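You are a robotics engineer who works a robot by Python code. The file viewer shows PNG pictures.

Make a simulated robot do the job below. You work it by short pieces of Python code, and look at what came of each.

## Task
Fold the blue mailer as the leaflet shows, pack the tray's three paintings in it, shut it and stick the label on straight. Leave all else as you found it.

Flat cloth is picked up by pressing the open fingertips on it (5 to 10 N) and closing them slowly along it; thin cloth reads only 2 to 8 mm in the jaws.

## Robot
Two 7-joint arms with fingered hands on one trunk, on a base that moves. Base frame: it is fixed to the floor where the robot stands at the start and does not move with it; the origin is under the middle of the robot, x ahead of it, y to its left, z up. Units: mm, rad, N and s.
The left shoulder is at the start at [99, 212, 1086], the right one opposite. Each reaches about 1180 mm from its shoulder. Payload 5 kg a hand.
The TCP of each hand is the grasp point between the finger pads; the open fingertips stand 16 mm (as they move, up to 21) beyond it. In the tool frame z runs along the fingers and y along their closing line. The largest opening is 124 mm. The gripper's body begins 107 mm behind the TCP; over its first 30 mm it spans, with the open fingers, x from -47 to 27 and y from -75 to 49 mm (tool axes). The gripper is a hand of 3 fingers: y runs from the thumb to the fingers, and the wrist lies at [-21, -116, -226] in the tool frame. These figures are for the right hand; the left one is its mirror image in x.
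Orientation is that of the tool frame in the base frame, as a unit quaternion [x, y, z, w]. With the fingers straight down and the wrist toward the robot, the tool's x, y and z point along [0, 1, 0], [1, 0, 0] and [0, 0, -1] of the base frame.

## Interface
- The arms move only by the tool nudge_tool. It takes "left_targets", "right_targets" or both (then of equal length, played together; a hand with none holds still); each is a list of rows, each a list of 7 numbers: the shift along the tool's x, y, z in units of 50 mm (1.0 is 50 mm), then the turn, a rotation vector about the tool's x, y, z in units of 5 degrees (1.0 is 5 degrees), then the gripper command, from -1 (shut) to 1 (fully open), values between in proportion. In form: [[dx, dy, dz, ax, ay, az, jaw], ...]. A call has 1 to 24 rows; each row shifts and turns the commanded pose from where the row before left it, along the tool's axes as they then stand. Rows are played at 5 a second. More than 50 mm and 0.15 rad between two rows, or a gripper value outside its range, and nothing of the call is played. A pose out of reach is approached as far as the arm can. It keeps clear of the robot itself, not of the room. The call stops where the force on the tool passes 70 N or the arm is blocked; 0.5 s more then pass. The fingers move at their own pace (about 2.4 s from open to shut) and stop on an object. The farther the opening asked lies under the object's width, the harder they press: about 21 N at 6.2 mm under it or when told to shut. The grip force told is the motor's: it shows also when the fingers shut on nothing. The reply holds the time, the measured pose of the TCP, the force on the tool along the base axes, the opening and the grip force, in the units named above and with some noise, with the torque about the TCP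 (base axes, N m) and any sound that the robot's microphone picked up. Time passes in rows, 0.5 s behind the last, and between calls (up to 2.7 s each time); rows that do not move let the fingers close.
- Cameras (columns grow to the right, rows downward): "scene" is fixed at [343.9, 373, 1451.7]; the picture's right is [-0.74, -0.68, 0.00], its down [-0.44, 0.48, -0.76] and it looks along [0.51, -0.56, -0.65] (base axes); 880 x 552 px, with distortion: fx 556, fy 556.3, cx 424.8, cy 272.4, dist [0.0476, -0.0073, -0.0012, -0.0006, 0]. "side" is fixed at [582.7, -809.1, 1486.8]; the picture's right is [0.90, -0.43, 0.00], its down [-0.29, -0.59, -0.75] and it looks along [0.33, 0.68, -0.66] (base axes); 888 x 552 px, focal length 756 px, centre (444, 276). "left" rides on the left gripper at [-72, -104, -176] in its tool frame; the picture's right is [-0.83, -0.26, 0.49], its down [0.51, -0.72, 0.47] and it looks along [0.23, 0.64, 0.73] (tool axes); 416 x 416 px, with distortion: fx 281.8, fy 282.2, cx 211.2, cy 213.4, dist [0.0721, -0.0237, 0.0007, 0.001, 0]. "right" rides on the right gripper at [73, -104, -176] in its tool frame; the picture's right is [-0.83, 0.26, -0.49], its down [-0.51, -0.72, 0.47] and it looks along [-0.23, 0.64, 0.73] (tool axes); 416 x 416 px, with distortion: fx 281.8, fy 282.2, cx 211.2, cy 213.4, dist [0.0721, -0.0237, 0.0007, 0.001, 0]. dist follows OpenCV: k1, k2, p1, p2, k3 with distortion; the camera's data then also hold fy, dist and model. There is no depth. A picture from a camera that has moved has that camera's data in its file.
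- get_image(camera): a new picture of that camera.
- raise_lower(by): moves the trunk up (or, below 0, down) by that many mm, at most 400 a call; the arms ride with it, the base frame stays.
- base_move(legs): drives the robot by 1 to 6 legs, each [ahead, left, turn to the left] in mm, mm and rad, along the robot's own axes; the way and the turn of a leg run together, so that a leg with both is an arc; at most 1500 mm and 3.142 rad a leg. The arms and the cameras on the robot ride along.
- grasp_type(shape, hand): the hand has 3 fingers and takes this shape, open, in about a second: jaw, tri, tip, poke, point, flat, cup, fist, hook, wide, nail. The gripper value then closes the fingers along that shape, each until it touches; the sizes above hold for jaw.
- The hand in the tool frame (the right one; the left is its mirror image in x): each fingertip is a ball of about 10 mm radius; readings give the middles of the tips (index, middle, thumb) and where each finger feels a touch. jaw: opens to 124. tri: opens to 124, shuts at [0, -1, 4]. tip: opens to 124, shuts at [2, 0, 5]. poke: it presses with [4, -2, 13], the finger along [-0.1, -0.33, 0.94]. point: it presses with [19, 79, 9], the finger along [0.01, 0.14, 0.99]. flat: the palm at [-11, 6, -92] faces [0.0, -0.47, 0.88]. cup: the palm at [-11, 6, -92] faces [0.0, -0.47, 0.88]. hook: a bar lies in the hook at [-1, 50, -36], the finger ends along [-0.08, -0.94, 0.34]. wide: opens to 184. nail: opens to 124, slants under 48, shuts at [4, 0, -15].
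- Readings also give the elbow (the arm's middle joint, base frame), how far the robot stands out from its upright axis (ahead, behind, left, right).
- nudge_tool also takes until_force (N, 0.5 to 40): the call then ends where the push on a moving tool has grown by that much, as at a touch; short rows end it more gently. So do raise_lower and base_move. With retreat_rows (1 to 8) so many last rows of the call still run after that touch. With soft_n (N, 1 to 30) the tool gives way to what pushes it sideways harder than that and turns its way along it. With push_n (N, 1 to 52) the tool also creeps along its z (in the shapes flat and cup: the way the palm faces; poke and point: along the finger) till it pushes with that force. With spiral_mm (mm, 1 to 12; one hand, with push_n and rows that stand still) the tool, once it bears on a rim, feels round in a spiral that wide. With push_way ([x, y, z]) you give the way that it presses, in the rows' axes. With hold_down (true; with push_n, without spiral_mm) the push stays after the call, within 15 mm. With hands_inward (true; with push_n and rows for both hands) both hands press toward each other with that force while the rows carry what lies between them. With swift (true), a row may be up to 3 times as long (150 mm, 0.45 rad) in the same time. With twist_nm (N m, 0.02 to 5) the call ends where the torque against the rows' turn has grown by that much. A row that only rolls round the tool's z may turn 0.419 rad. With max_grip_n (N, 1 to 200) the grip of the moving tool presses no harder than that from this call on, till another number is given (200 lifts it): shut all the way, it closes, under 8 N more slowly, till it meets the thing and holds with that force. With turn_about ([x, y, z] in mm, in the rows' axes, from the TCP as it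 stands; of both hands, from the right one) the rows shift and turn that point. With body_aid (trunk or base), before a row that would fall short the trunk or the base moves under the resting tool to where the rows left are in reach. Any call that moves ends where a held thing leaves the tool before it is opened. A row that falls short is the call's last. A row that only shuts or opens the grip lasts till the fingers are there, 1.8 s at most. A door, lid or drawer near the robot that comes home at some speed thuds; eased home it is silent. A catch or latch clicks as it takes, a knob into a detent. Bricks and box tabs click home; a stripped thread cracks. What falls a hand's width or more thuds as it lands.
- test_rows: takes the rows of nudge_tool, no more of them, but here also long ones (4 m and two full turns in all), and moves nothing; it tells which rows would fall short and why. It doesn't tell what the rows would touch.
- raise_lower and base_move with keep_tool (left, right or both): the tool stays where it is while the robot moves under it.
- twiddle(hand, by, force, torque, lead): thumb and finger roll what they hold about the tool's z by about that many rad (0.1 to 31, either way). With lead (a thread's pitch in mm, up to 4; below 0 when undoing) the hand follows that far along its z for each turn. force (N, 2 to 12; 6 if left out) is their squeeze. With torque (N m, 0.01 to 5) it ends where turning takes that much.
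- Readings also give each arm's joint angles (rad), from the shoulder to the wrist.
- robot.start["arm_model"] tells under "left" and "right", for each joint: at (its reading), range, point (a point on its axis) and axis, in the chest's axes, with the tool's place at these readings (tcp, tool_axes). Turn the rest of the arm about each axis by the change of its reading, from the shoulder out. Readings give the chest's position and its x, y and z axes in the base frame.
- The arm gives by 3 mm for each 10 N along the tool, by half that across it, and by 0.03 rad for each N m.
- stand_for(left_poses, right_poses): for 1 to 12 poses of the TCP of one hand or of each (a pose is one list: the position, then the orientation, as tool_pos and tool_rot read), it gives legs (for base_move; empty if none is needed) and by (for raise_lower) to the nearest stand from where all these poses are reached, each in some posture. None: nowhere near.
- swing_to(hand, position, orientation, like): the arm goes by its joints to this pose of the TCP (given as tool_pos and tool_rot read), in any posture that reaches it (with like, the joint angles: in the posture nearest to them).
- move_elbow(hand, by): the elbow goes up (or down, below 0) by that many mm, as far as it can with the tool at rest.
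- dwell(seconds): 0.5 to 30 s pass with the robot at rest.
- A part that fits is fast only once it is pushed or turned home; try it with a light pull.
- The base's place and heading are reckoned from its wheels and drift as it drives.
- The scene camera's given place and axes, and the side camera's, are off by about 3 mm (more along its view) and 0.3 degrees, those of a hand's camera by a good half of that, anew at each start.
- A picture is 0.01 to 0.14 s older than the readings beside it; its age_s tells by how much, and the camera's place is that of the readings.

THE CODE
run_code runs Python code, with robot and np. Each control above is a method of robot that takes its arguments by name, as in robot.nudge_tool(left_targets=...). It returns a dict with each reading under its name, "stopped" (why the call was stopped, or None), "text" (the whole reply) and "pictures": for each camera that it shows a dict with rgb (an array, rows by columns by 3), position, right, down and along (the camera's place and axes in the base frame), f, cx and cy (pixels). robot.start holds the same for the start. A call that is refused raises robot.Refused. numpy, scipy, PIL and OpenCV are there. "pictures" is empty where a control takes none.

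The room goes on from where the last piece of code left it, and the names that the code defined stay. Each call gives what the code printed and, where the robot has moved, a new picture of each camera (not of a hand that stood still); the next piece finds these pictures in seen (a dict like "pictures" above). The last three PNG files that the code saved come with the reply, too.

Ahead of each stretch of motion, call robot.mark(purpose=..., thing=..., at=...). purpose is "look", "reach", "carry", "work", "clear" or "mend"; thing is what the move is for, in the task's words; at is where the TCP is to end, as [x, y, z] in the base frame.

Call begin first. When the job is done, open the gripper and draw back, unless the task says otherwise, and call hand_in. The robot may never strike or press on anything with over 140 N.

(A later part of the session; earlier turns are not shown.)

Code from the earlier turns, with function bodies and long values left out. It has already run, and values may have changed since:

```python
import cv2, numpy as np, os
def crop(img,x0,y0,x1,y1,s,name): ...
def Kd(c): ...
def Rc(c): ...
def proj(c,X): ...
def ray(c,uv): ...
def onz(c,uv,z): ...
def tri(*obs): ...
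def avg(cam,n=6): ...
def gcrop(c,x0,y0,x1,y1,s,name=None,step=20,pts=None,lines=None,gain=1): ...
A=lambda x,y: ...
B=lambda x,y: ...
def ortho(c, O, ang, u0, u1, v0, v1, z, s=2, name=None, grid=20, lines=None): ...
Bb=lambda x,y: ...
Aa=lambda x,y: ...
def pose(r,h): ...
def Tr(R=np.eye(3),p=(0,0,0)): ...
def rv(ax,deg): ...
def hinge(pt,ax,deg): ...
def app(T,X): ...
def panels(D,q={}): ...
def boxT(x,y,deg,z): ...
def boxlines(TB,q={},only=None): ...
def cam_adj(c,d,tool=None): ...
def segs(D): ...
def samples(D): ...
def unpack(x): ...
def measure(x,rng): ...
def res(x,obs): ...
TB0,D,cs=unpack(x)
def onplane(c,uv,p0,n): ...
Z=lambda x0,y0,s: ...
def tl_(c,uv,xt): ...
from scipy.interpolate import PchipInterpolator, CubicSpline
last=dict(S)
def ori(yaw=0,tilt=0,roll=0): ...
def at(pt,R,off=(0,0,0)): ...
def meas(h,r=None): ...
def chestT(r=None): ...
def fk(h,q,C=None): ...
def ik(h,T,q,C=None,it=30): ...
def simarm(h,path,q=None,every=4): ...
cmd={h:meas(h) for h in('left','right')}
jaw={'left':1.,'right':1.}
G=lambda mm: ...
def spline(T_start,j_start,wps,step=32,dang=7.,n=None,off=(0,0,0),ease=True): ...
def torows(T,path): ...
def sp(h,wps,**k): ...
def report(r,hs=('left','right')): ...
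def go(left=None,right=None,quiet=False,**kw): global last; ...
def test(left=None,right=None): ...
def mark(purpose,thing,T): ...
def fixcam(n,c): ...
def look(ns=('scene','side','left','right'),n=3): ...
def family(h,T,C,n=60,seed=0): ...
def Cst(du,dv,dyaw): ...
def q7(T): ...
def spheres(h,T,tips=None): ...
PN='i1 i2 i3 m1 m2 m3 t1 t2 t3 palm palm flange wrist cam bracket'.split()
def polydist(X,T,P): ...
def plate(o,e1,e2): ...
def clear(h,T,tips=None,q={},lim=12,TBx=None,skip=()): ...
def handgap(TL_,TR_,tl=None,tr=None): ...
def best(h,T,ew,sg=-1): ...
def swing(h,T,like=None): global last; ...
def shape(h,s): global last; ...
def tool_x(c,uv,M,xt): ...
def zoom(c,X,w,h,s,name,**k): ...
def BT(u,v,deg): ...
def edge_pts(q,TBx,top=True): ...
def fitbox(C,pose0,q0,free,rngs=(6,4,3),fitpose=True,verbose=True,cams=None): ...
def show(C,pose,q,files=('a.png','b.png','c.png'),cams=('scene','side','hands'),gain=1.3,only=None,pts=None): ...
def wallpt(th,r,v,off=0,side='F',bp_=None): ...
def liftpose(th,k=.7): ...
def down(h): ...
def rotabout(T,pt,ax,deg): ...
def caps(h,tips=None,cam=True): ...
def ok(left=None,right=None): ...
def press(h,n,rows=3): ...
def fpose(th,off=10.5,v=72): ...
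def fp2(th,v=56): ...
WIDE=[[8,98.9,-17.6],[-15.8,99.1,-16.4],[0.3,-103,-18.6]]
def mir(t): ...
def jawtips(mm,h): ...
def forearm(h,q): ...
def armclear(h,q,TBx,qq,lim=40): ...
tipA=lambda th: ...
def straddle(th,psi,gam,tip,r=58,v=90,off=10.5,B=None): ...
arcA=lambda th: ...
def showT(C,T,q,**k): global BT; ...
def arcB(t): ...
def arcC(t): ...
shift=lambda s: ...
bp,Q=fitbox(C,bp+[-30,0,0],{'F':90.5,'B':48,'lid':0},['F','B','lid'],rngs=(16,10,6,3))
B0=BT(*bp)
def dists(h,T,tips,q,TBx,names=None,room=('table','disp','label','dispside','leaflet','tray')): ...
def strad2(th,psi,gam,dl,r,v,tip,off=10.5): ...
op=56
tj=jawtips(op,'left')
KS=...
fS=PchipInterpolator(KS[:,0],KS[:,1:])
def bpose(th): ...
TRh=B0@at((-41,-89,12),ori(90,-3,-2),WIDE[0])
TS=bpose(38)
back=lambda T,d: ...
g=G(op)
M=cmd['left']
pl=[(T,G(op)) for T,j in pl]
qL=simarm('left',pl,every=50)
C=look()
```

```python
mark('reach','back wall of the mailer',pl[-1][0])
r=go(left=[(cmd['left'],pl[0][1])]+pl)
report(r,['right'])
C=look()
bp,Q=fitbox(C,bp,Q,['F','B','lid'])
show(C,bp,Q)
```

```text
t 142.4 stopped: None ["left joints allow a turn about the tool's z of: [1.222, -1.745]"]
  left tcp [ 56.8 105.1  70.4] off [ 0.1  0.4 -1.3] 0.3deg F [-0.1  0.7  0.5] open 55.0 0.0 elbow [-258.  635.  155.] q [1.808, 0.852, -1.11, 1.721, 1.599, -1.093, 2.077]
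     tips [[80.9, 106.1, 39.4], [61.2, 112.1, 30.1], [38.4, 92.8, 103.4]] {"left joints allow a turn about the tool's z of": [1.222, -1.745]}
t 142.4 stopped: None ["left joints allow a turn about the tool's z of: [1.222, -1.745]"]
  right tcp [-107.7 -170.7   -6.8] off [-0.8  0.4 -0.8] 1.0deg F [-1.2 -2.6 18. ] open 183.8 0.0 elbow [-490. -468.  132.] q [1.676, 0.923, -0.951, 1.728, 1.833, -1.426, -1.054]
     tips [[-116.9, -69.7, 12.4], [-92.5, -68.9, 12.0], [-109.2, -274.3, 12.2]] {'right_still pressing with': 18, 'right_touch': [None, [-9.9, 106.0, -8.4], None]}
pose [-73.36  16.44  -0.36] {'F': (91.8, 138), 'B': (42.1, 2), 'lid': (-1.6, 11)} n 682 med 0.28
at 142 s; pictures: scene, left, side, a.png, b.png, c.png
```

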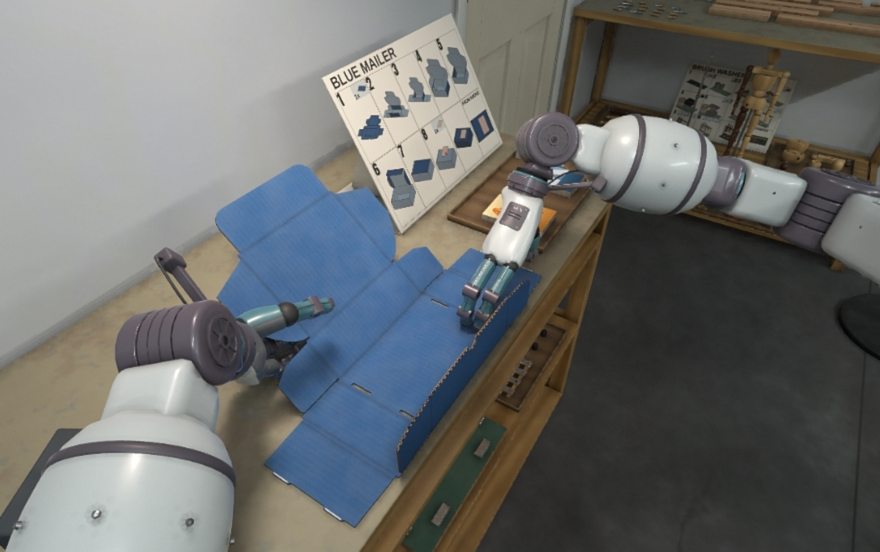

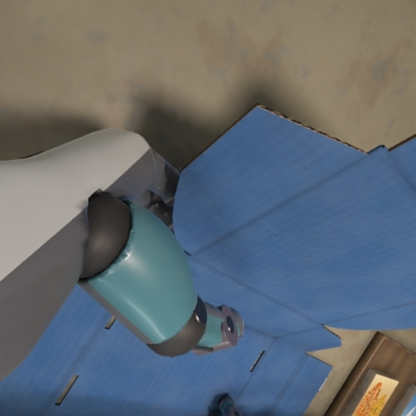

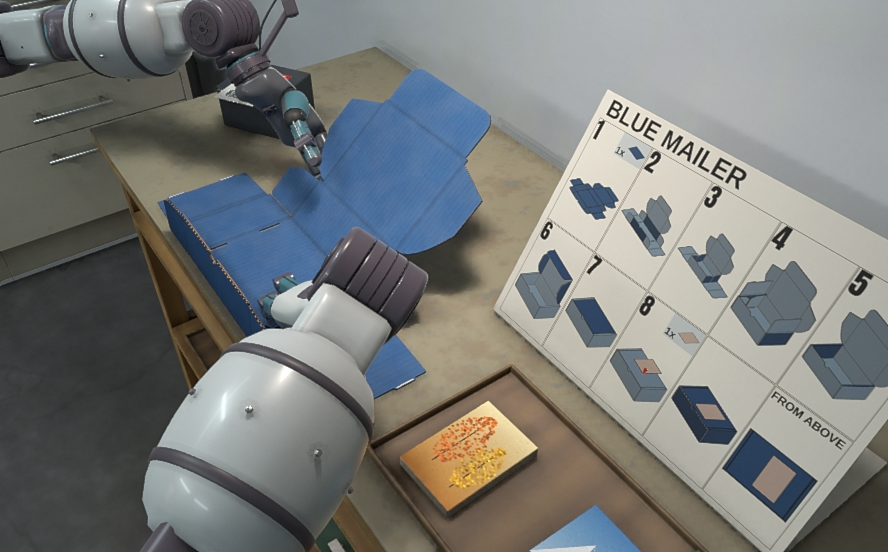

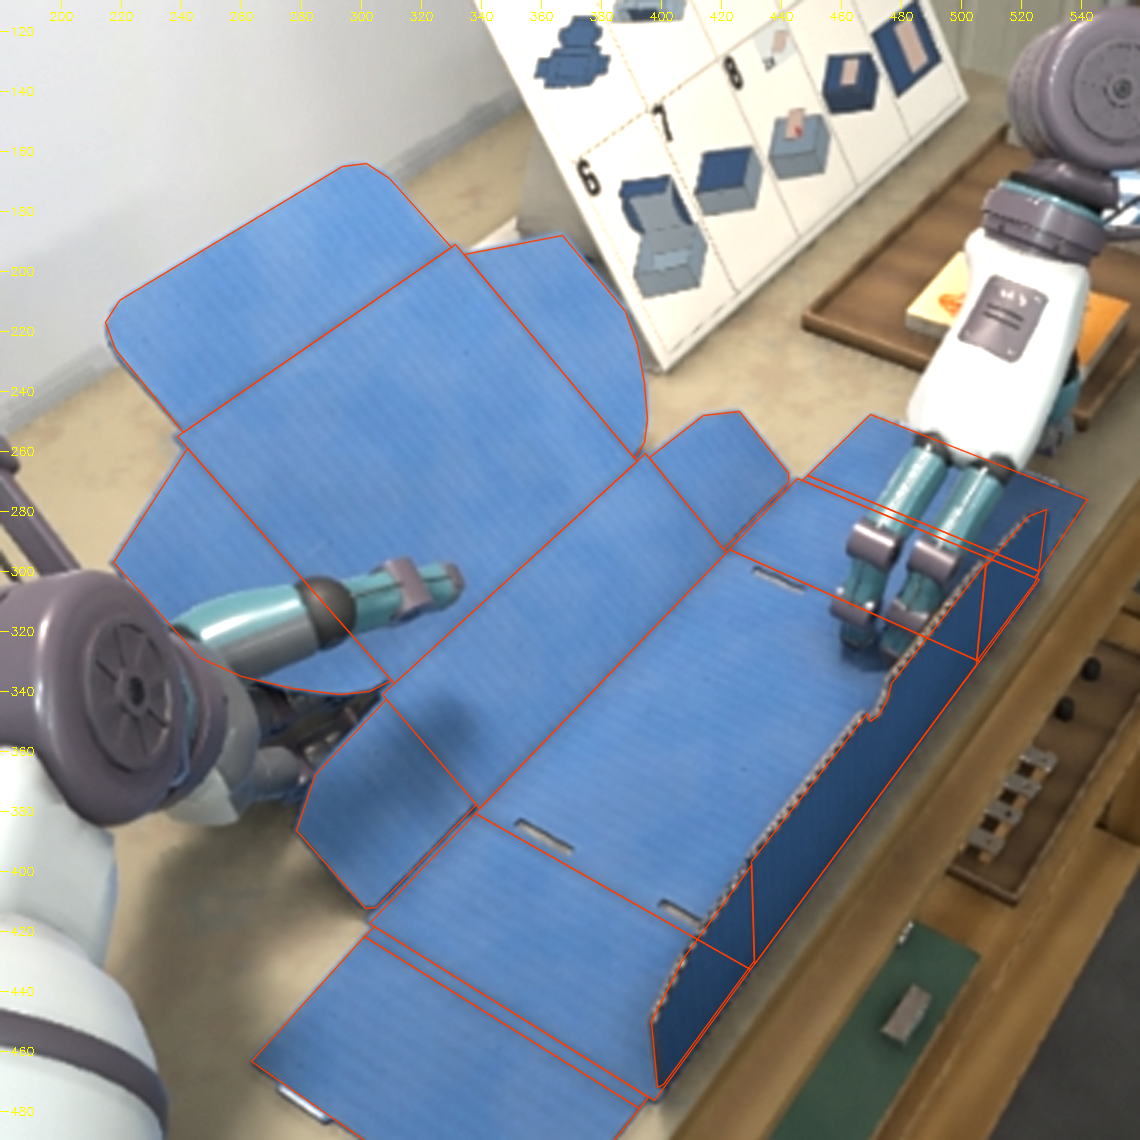

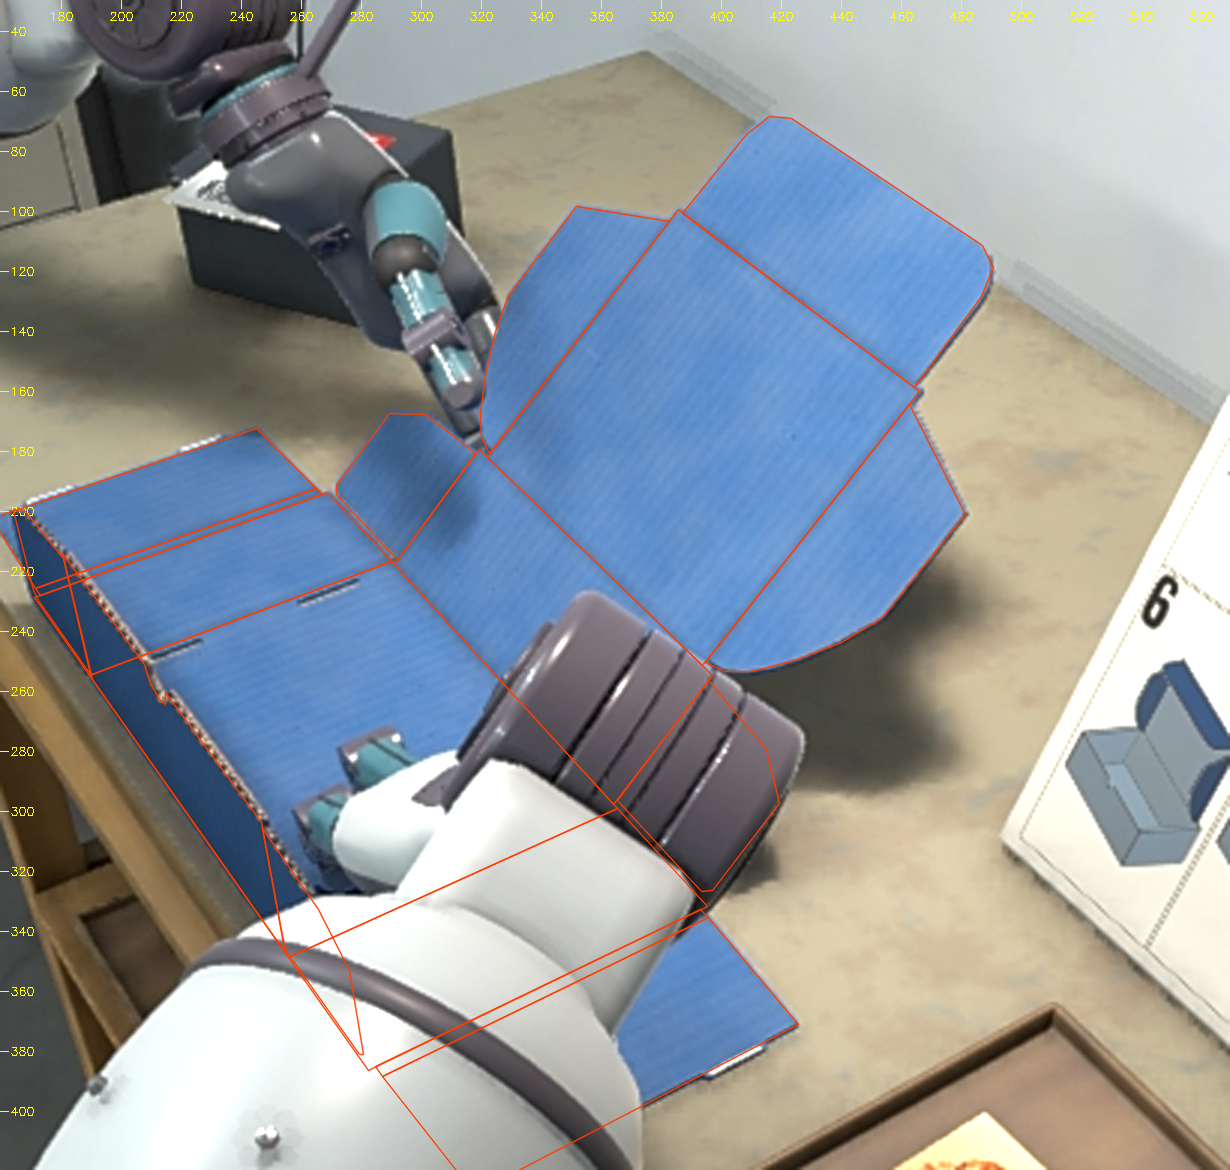

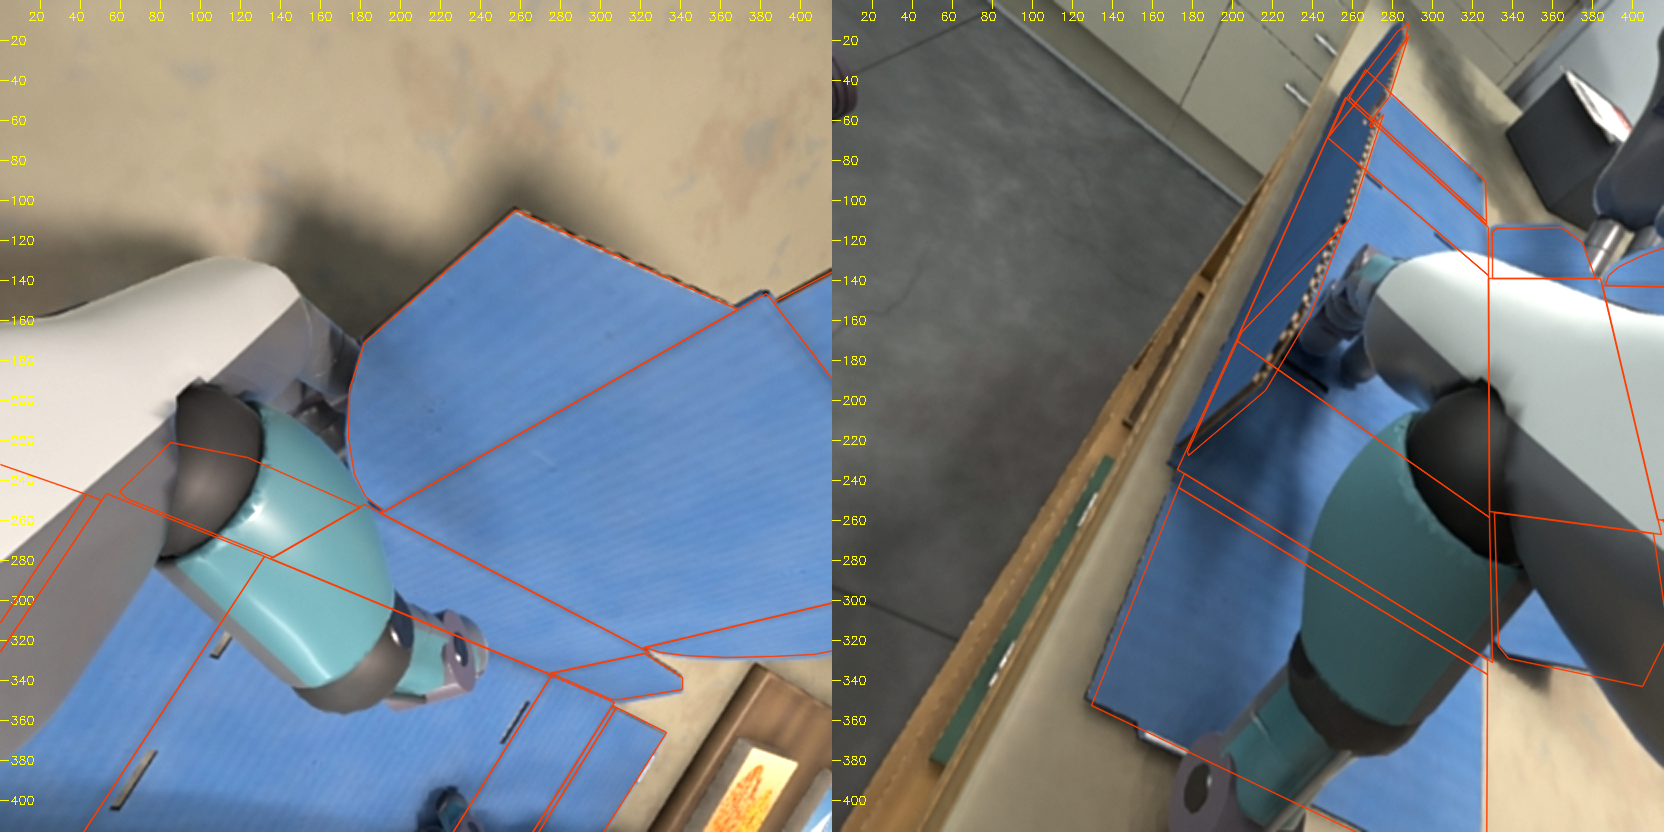

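```python
ths=np.r_[41,np.arange(46,108,6.)]
p=[(bpose(t),jaw['left']) for t in ths]
print(np.abs(np.array(torows(cmd['left'],p))).max(0))
mark('work','back wall of the mailer',bpose(137))
r=go(left=p)
report(r,['right'])
C=look()
bp1,Q1=fitbox(C,bp,{**Q,'B':ths[-1]-2},['F','B','lid'],rngs=(10,6,4,3))
show(C,bp1,Q1)
```

```text
[0.10733501 0.15313373 0.03606548 0.51975274 0.47222017 1.06478275 0.09677419]
t 145.3 stopped: None ["left joints allow a turn about the tool's z of: [6.283, -2.618]"]
  left tcp [-36.2 110.9  89. ] off [-0.5 -0.2  1.3] 0.6deg F [3.  1.5 0.5] open 56.3 0.0 elbow [-345.  714.  129.] q [1.574, 1.058, -1.033, 2.114, 1.08, -0.576, 1.789]
     tips [[2.0, 102.1, 86.1], [-2.4, 110.6, 65.6], [-75.0, 107.8, 96.9]] {'left_touch': [None, [17.4, 30.2, 5.9], None], "left joints allow a turn about the tool's z of": [6.283, -2.618]}
t 145.3 stopped: None ["left joints allow a turn about the tool's z of: [6.283, -2.618]"]
  right tcp [-108.1 -170.2   -7.2] off [-1.2  1.  -1.2] 1.1deg F [-1.9 -0.9 17.5] open 183.8 0.1 elbow [-489. -468.  128.] q [1.677, 0.923, -0.951, 1.73, 1.836, -1.429, -1.056]
     tips [[-117.5, -69.2, 12.2], [-94.0, -67.2, 13.5], [-109.4, -273.7, 11.6]] {'right_still pressing with': 18, 'right_touch': [None, [-10.5, 107.1, -8.4], None]}
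pose [-78.43  19.04   2.07] {'F': (92.0, 168), 'B': (96.7, 2), 'lid': (11.2, 27)} n 548 med 0.41
at 145 s; pictures: scene, left, side, a.png, b.png, c.png
```

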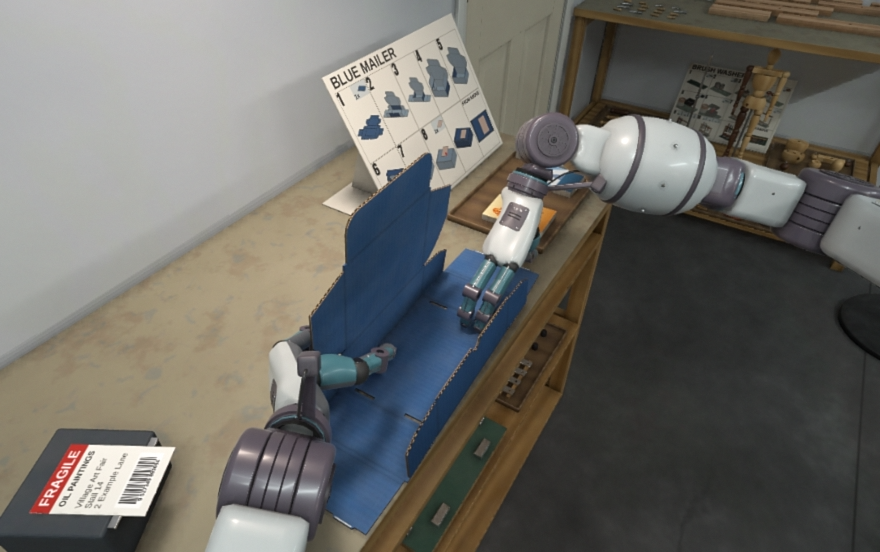

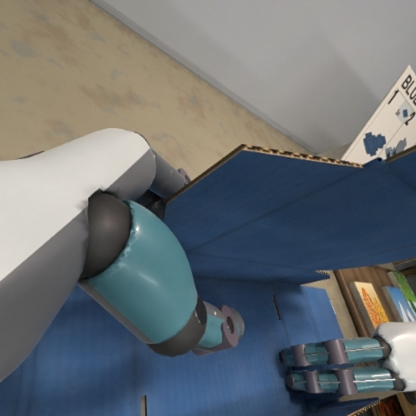

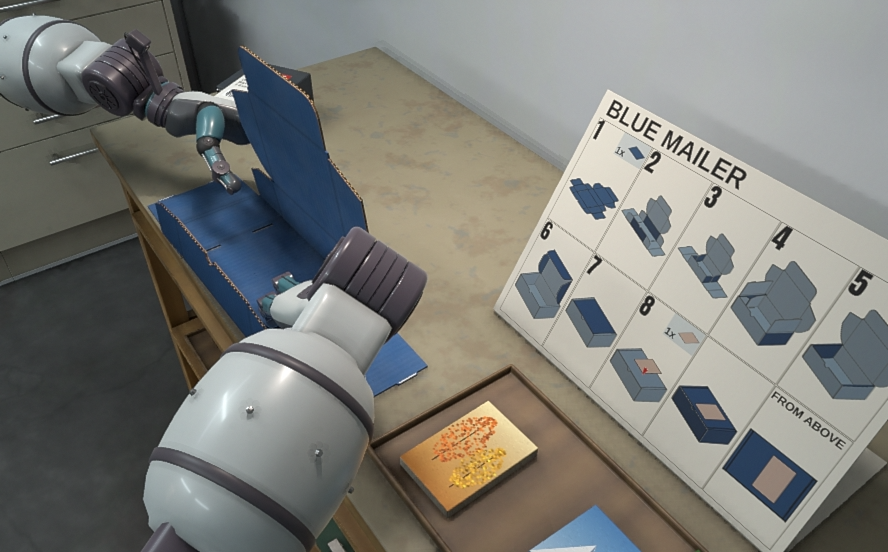

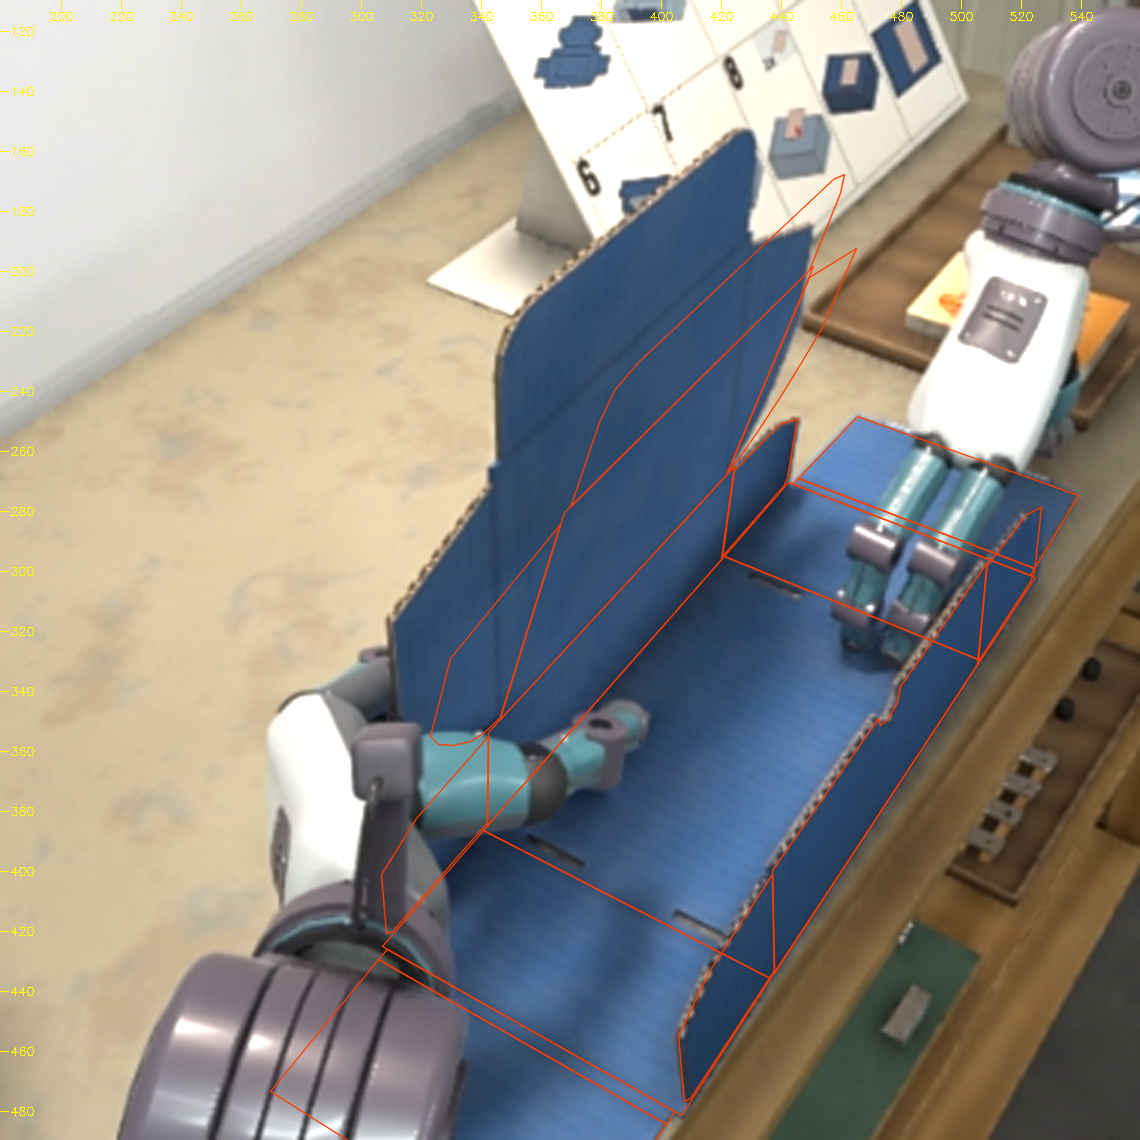

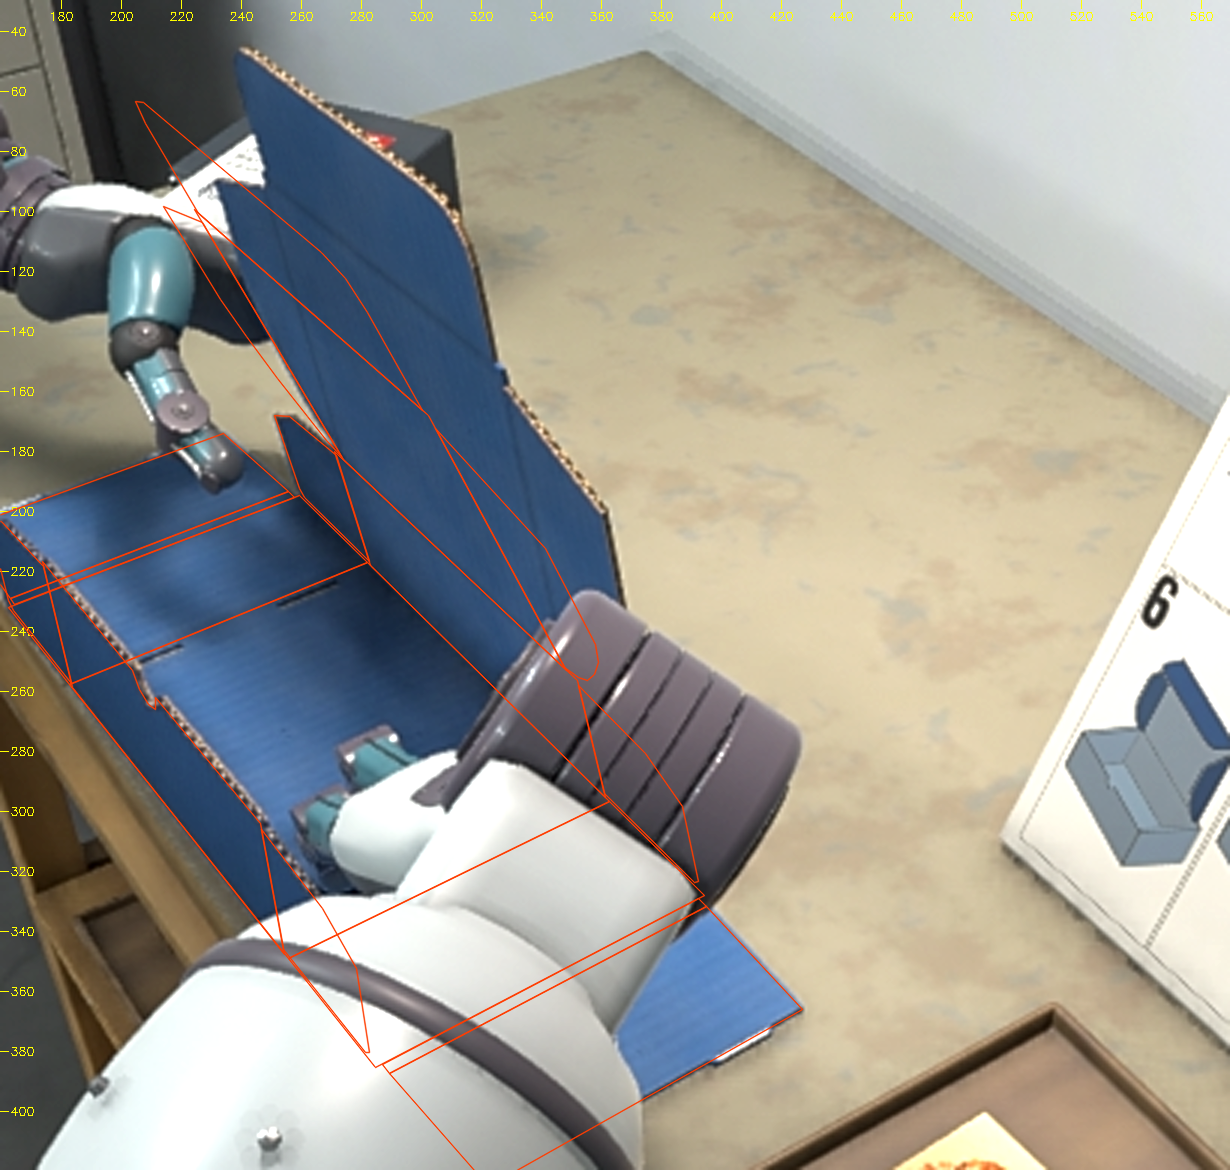

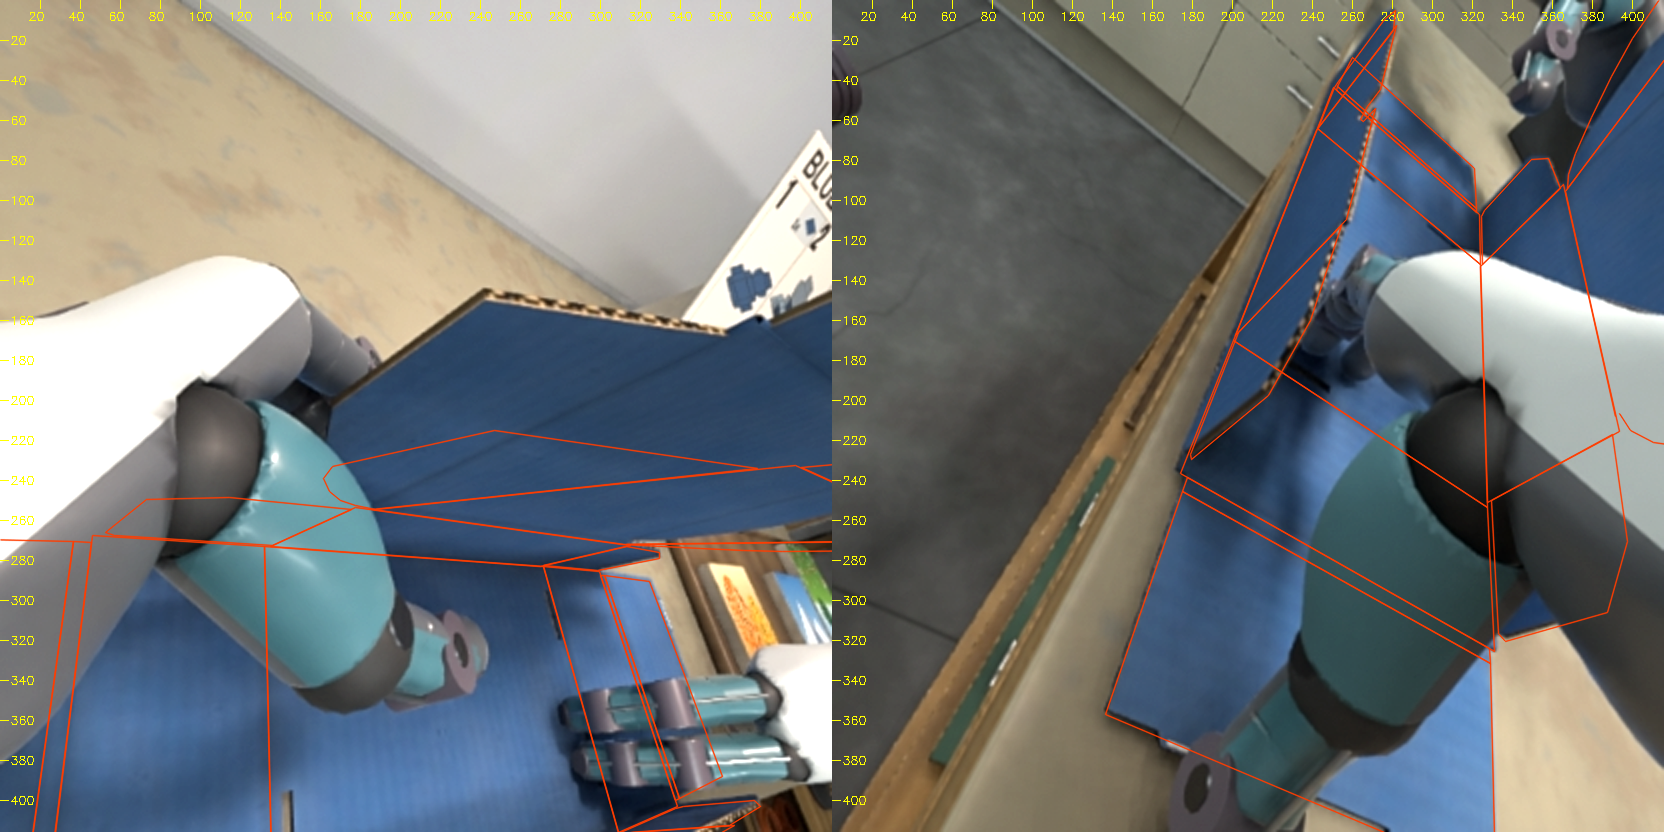

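```python
bp1,Q1=fitbox(C,bp1,{**Q1,'B':96,'lid':0},['F','B','lid'],rngs=(6,4,3))
B0=BT(*bp1)
Ti=np.linalg.inv(B0)
for t in last['left_fingertips']:
    X=app(Ti@meas('left'),t);print(X.round(1),np.hypot(X[0]-D['a'],X[2]).round(1))
for th in (100,110,125,137):
    T=bpose(th);print(th,T[:3,3].round(),clear('right',meas('right'),WIDE,{**Q1,'B':th},TBx=B0,lim=10),armclear('right',np.array(last['right_joint angles']),B0,{**Q1,'B':th}))
print(cmd['left'][:3,3])
```

```text
pose [-78.44  19.33   2.04] {'F': (92.0, 167), 'B': (96.0, 2), 'lid': (-0.0, 8)} n 666 med 0.41
[83.4 79.9 85.1] 85.3
[79.3 88.5 64.6] 64.6
[ 6.6 88.3 95.9] 118.8
100 [-36. 115.  91.] {'floor': ('m3', -1.8), 'oR': ('m3', 9.4), 'table': ('t3', -1.5), 'tray': ('t3', 8.7)} {}
110 [-51. 116.  85.] {'floor': ('m3', -1.8), 'oR': ('m3', 9.4), 'table': ('t3', -1.5), 'tray': ('t3', 8.7)} {}
125 [-70. 119.  73.] {'floor': ('m3', -1.8), 'oR': ('m3', 9.4), 'dR': ('palm', 8.5), 'table': ('t3', -1.5), 'tray': ('t3', 8.7)} {}
137 [-83. 123.  60.] {'floor': ('m3', -1.8), 'lid': ('m1', 2.3), 'oR': ('m3', 9.4), 'dR': ('palm', -16.6), 'table': ('t3', -1.5), 'tray': ('t3', 8.7)} {}
[-35.62934108 111.11283745  87.69583195]
at 145 s; pictures: none, as the robot has not moved
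```

```python
p=[(bpose(t),jaw['left']) for t in (102,108,114,120,126,131,135,138,139)]
print(np.abs(np.array(torows(cmd['left'],p))).max(0))
r=go(left=p)
report(r,['right'])
C=look()
bp2,Q2=fitbox(C,bp1,{**Q1,'B':136,'lid':-3},['F','B','lid','dR'],rngs=(8,6,4,3))
show(C,bp2,Q2)
Ti=np.linalg.inv(BT(*bp2))
for t in last['left_fingertips']:
    X=app(Ti@meas('left'),t);rr=np.hypot(X[0]-D['a'],X[2]);print(X.round(1),rr.round(1),(np.degrees(np.arctan2(X[2],X[0]-D['a'])+np.arcsin(9.8/rr))).round(1))
```

```text
[0.12196379 0.14548372 0.08178615 0.28672078 0.13577827 1.0703908  0.09677419]
t 147.5 stopped: None ["left joints allow a turn about the tool's z of: [6.283, -3.142]"]
  left tcp [-83.9 123.6  61. ] off [ 0.4 -0.6  3. ] 0.7deg F [ 3.  -1.5  3.7] open 56.8 0.1 elbow [-379.  741.  137.] q [1.517, 1.155, -1.152, 2.161, 0.857, -0.182, 1.529]
     tips [[-50.3, 108.0, 74.1], [-43.1, 116.3, 53.1], [-122.3, 128.0, 51.6]] {'left_touch': [None, [19.4, 35.0, 12.9], None], "left joints allow a turn about the tool's z of": [6.283, -3.142]}
t 147.5 stopped: None ["left joints allow a turn about the tool's z of: [6.283, -3.142]"]
  right tcp [-108.1 -168.5   -6.5] off [-1.3  2.7 -0.5] 1.3deg F [-3.   0.9 18.4] open 183.7 0.1 elbow [-489. -468.  128.] q [1.677, 0.922, -0.951, 1.728, 1.838, -1.431, -1.063]
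     tips [[-118.1, -67.6, 12.8], [-93.4, -65.8, 14.5], [-108.8, -272.1, 12.4]] {'right_still pressing with': 18, 'right_touch': [None, [-10.3, 107.7, -9.1], None]}
pose [-82.05  20.78   4.16] {'F': (92.5, 196), 'B': (127.8, 55), 'lid': (10.8, 30), 'dR': (1.4, 8)} n 654 med 0.4
[38.  84.7 73.1] 82.7 124.7
[45.8 92.5 52.1] 60.5 130.0
[-32.4 109.8  50.6] 120.2 159.8
at 148 s; pictures: scene, left, side, a.png, b.png, c.png
```

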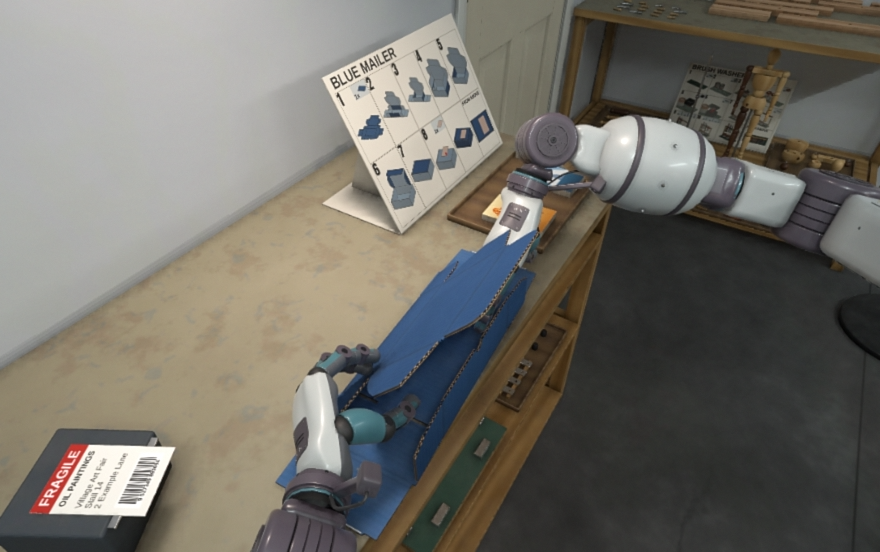

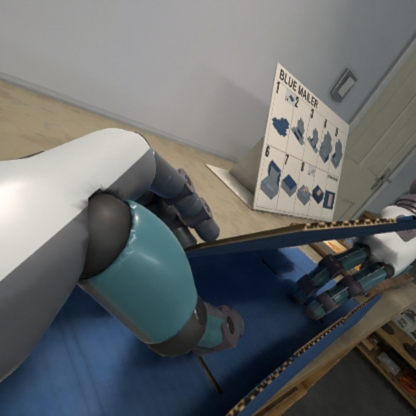

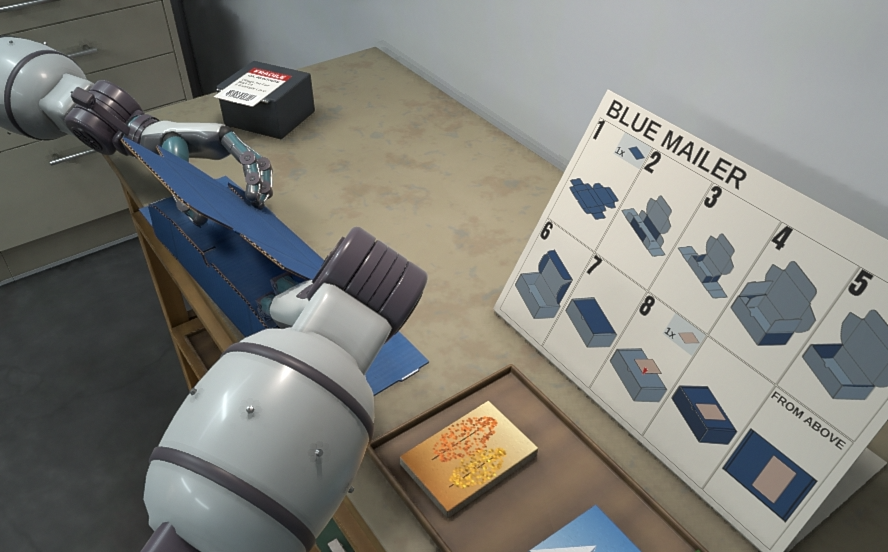

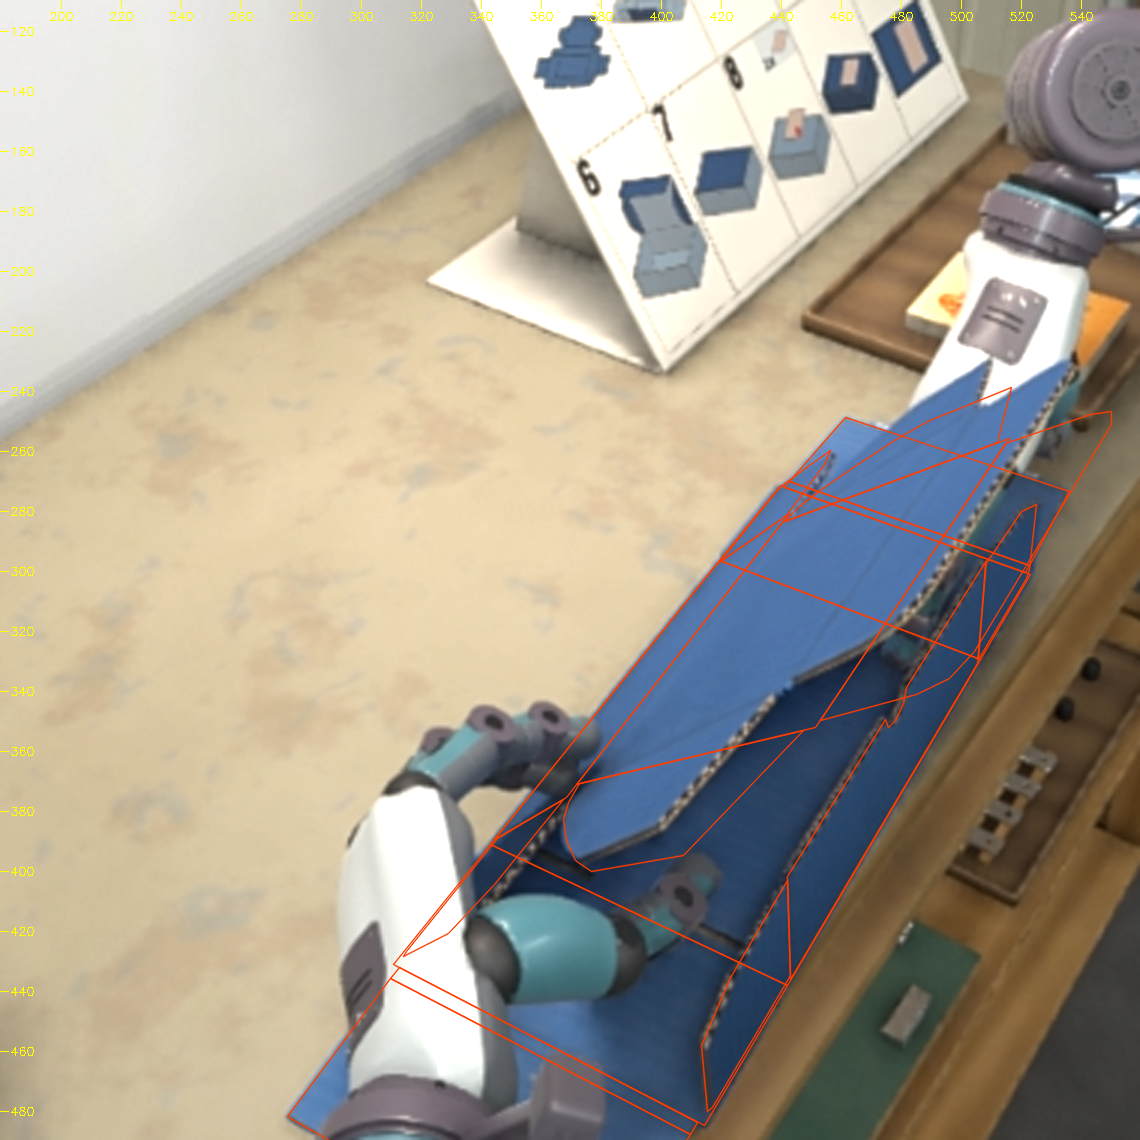

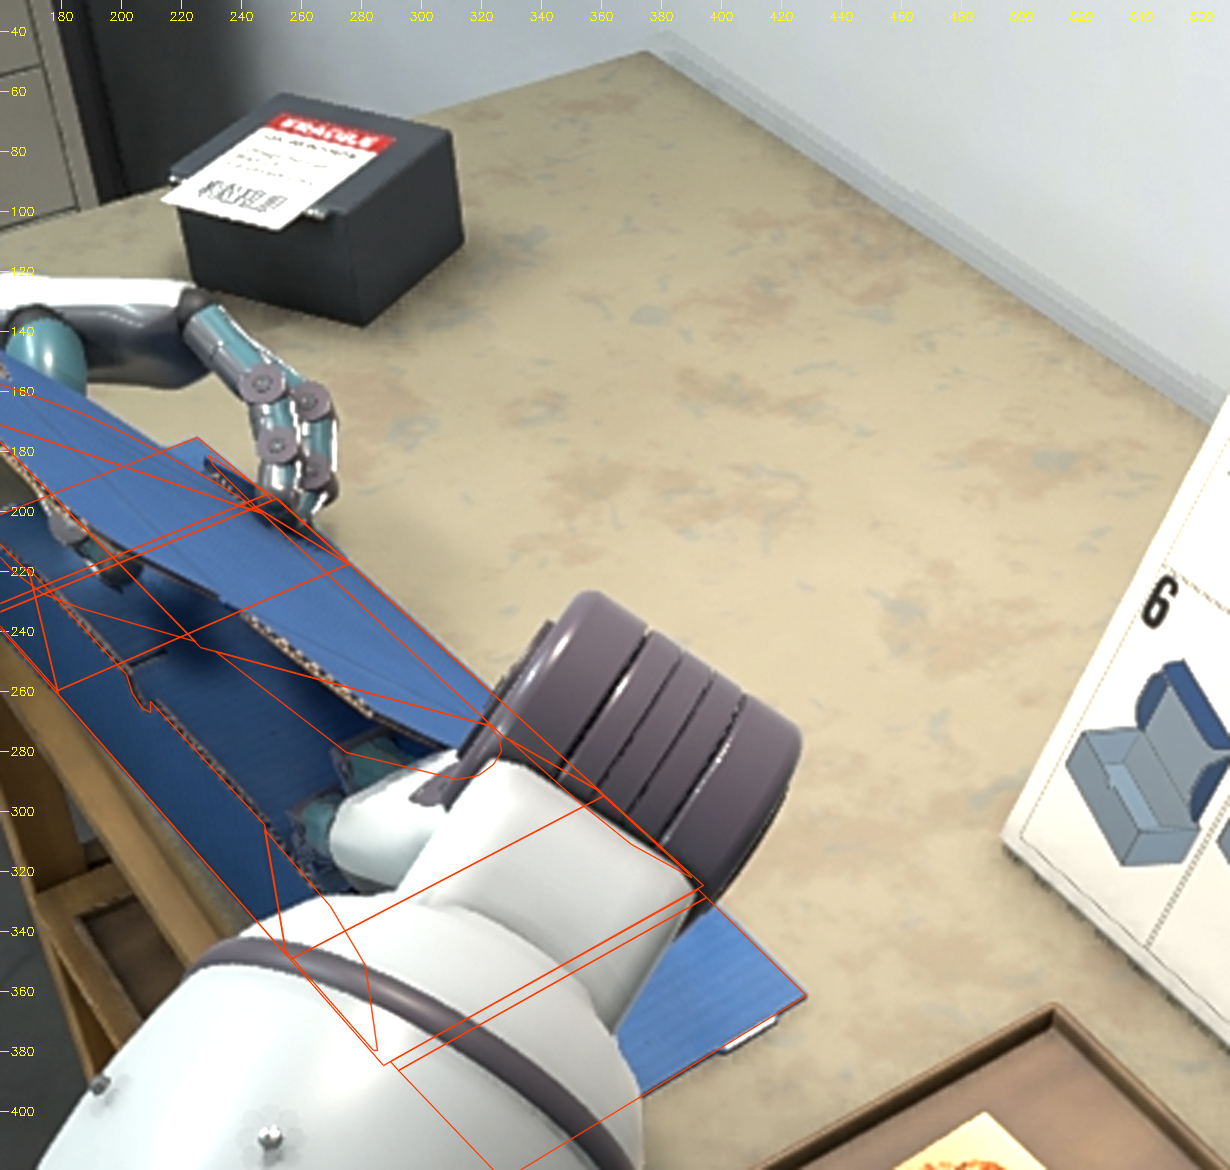

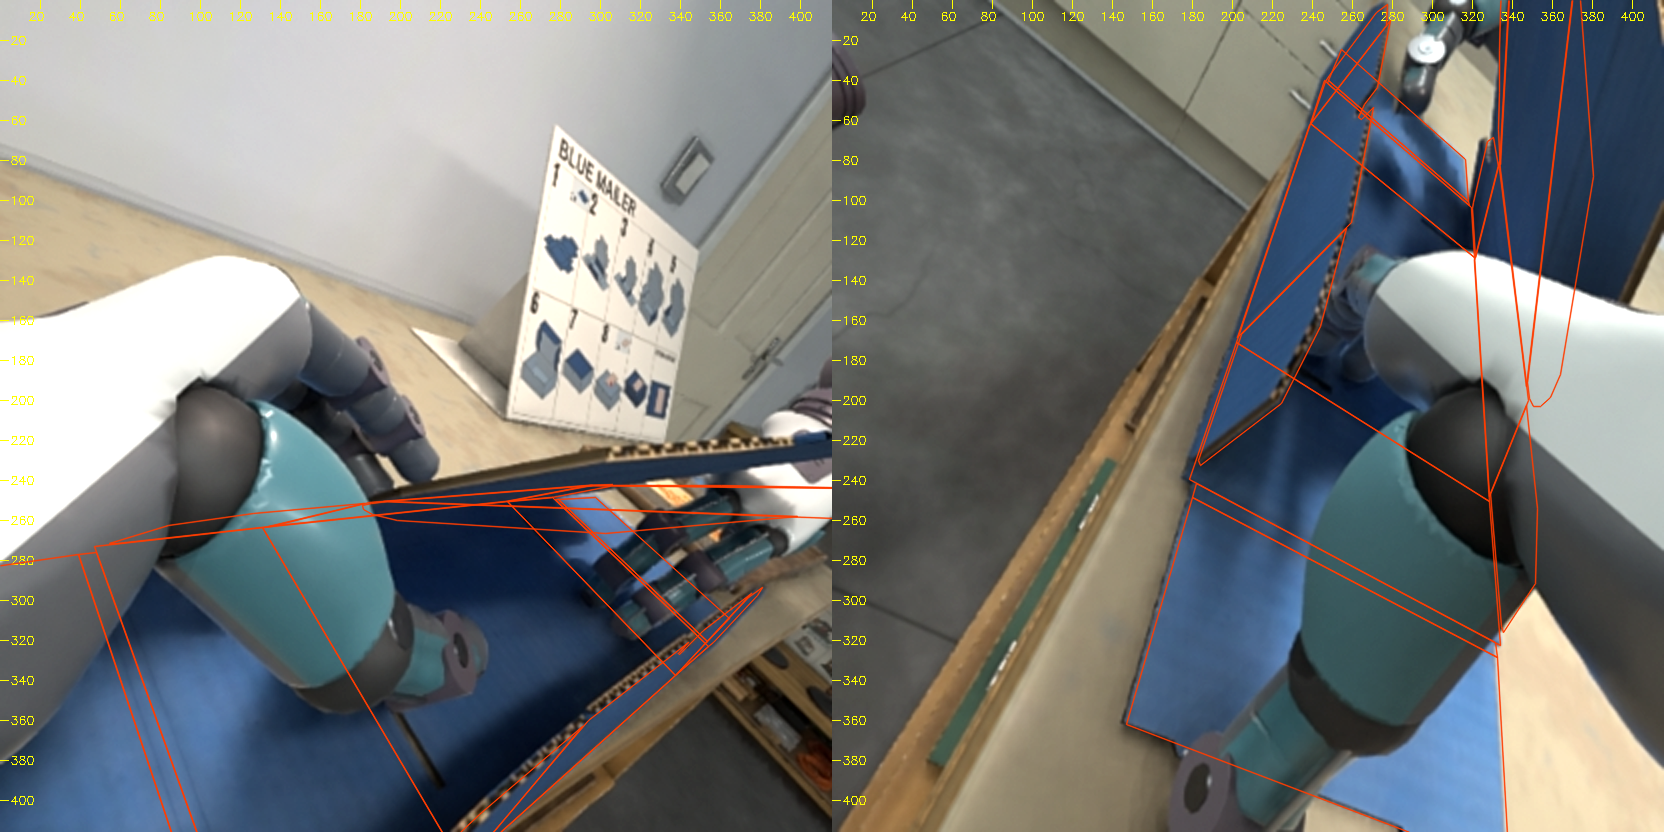

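```python
B0=BT(*bp2)
def fS2(th): return fS(np.clip(th,38,140))
for th in (131,133,135,143):
    print(th,(bpose(th)[:3,3]-cmd['left'][:3,3]).round(1))
print(clear('right',meas('right'),WIDE,{**Q2,'B':137,'lid':0,'dR':0},TBx=B0,lim=10))
print(clear('left',bpose(143),tj,{**Q2,'B':143,'lid':0,'dR':0},TBx=B0,lim=10))
p=[(bpose(t),jaw['left']) for t in (137,141,143,143.5)]
r=go(left=p)
C=look()
bp3,Q3=fitbox(C,bp2,{**Q2,'B':135,'lid':-1,'dR':-5},['F','B','lid','dR'],rngs=(4,3))
show(C,bp3,Q3)
Ti=np.linalg.inv(BT(*bp3))
for t in last['left_fingertips']:
    X=app(Ti@meas('left'),t);rr=np.hypot(X[0]-D['a'],X[2]);print(X.round(1),rr.round(1),(np.degrees(np.arctan2(X[2],X[0]-D['a'])+np.arcsin(9.8/rr))).round(1))
```

```text
131 [ 0.3 -1.6  8.6]
133 [-1.8 -1.   6.5]
135 [-3.8 -0.3  4.4]
143 [-10.8   1.4  -3.3]
{'floor': ('m3', -1.1), 'lid': ('m1', 2.0), 'dR': ('palm', -16.1), 'table': ('t3', -0.7)}
{'B': ('m3', -1.0), 'lid': ('m3', 2.9), 'eBL': ('m3', 1.9), 'dL': ('t1', 3.1)}
t 148.8 stopped: None ["left joints allow a turn about the tool's z of: [6.283, -3.142]"]
  left tcp [-94.4 125.1  59.2] off [ 1.1 -0.6  4.8] 0.9deg F [ 6.4 -1.5  6. ] open 56.7 0.1 elbow [-392.  745.  111.] q [1.382, 1.147, -1.018, 2.203, 0.728, -0.237, 1.609]
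     tips [[-60.6, 110.4, 72.8], [-53.4, 119.4, 51.1], [-132.7, 128.3, 49.2]] {'left_touch': [None, [21.0, 37.7, 15.5], None], "left joints allow a turn about the tool's z of": [6.283, -3.142]}
pose [-84.83  21.05   5.6 ] {'F': (92.2, 186), 'B': (136.4, 56), 'lid': (-4.5, 18), 'dR': (-5.0, 0)} n 669 med 0.32
[32.8 86.5 71.8] 84.1 128.1
[40.8 94.8 50.1] 61.6 134.7
[-37.2 111.4  48.2] 123.7 161.6
at 149 s; pictures: scene, left, side, a.png, b.png, c.png
```

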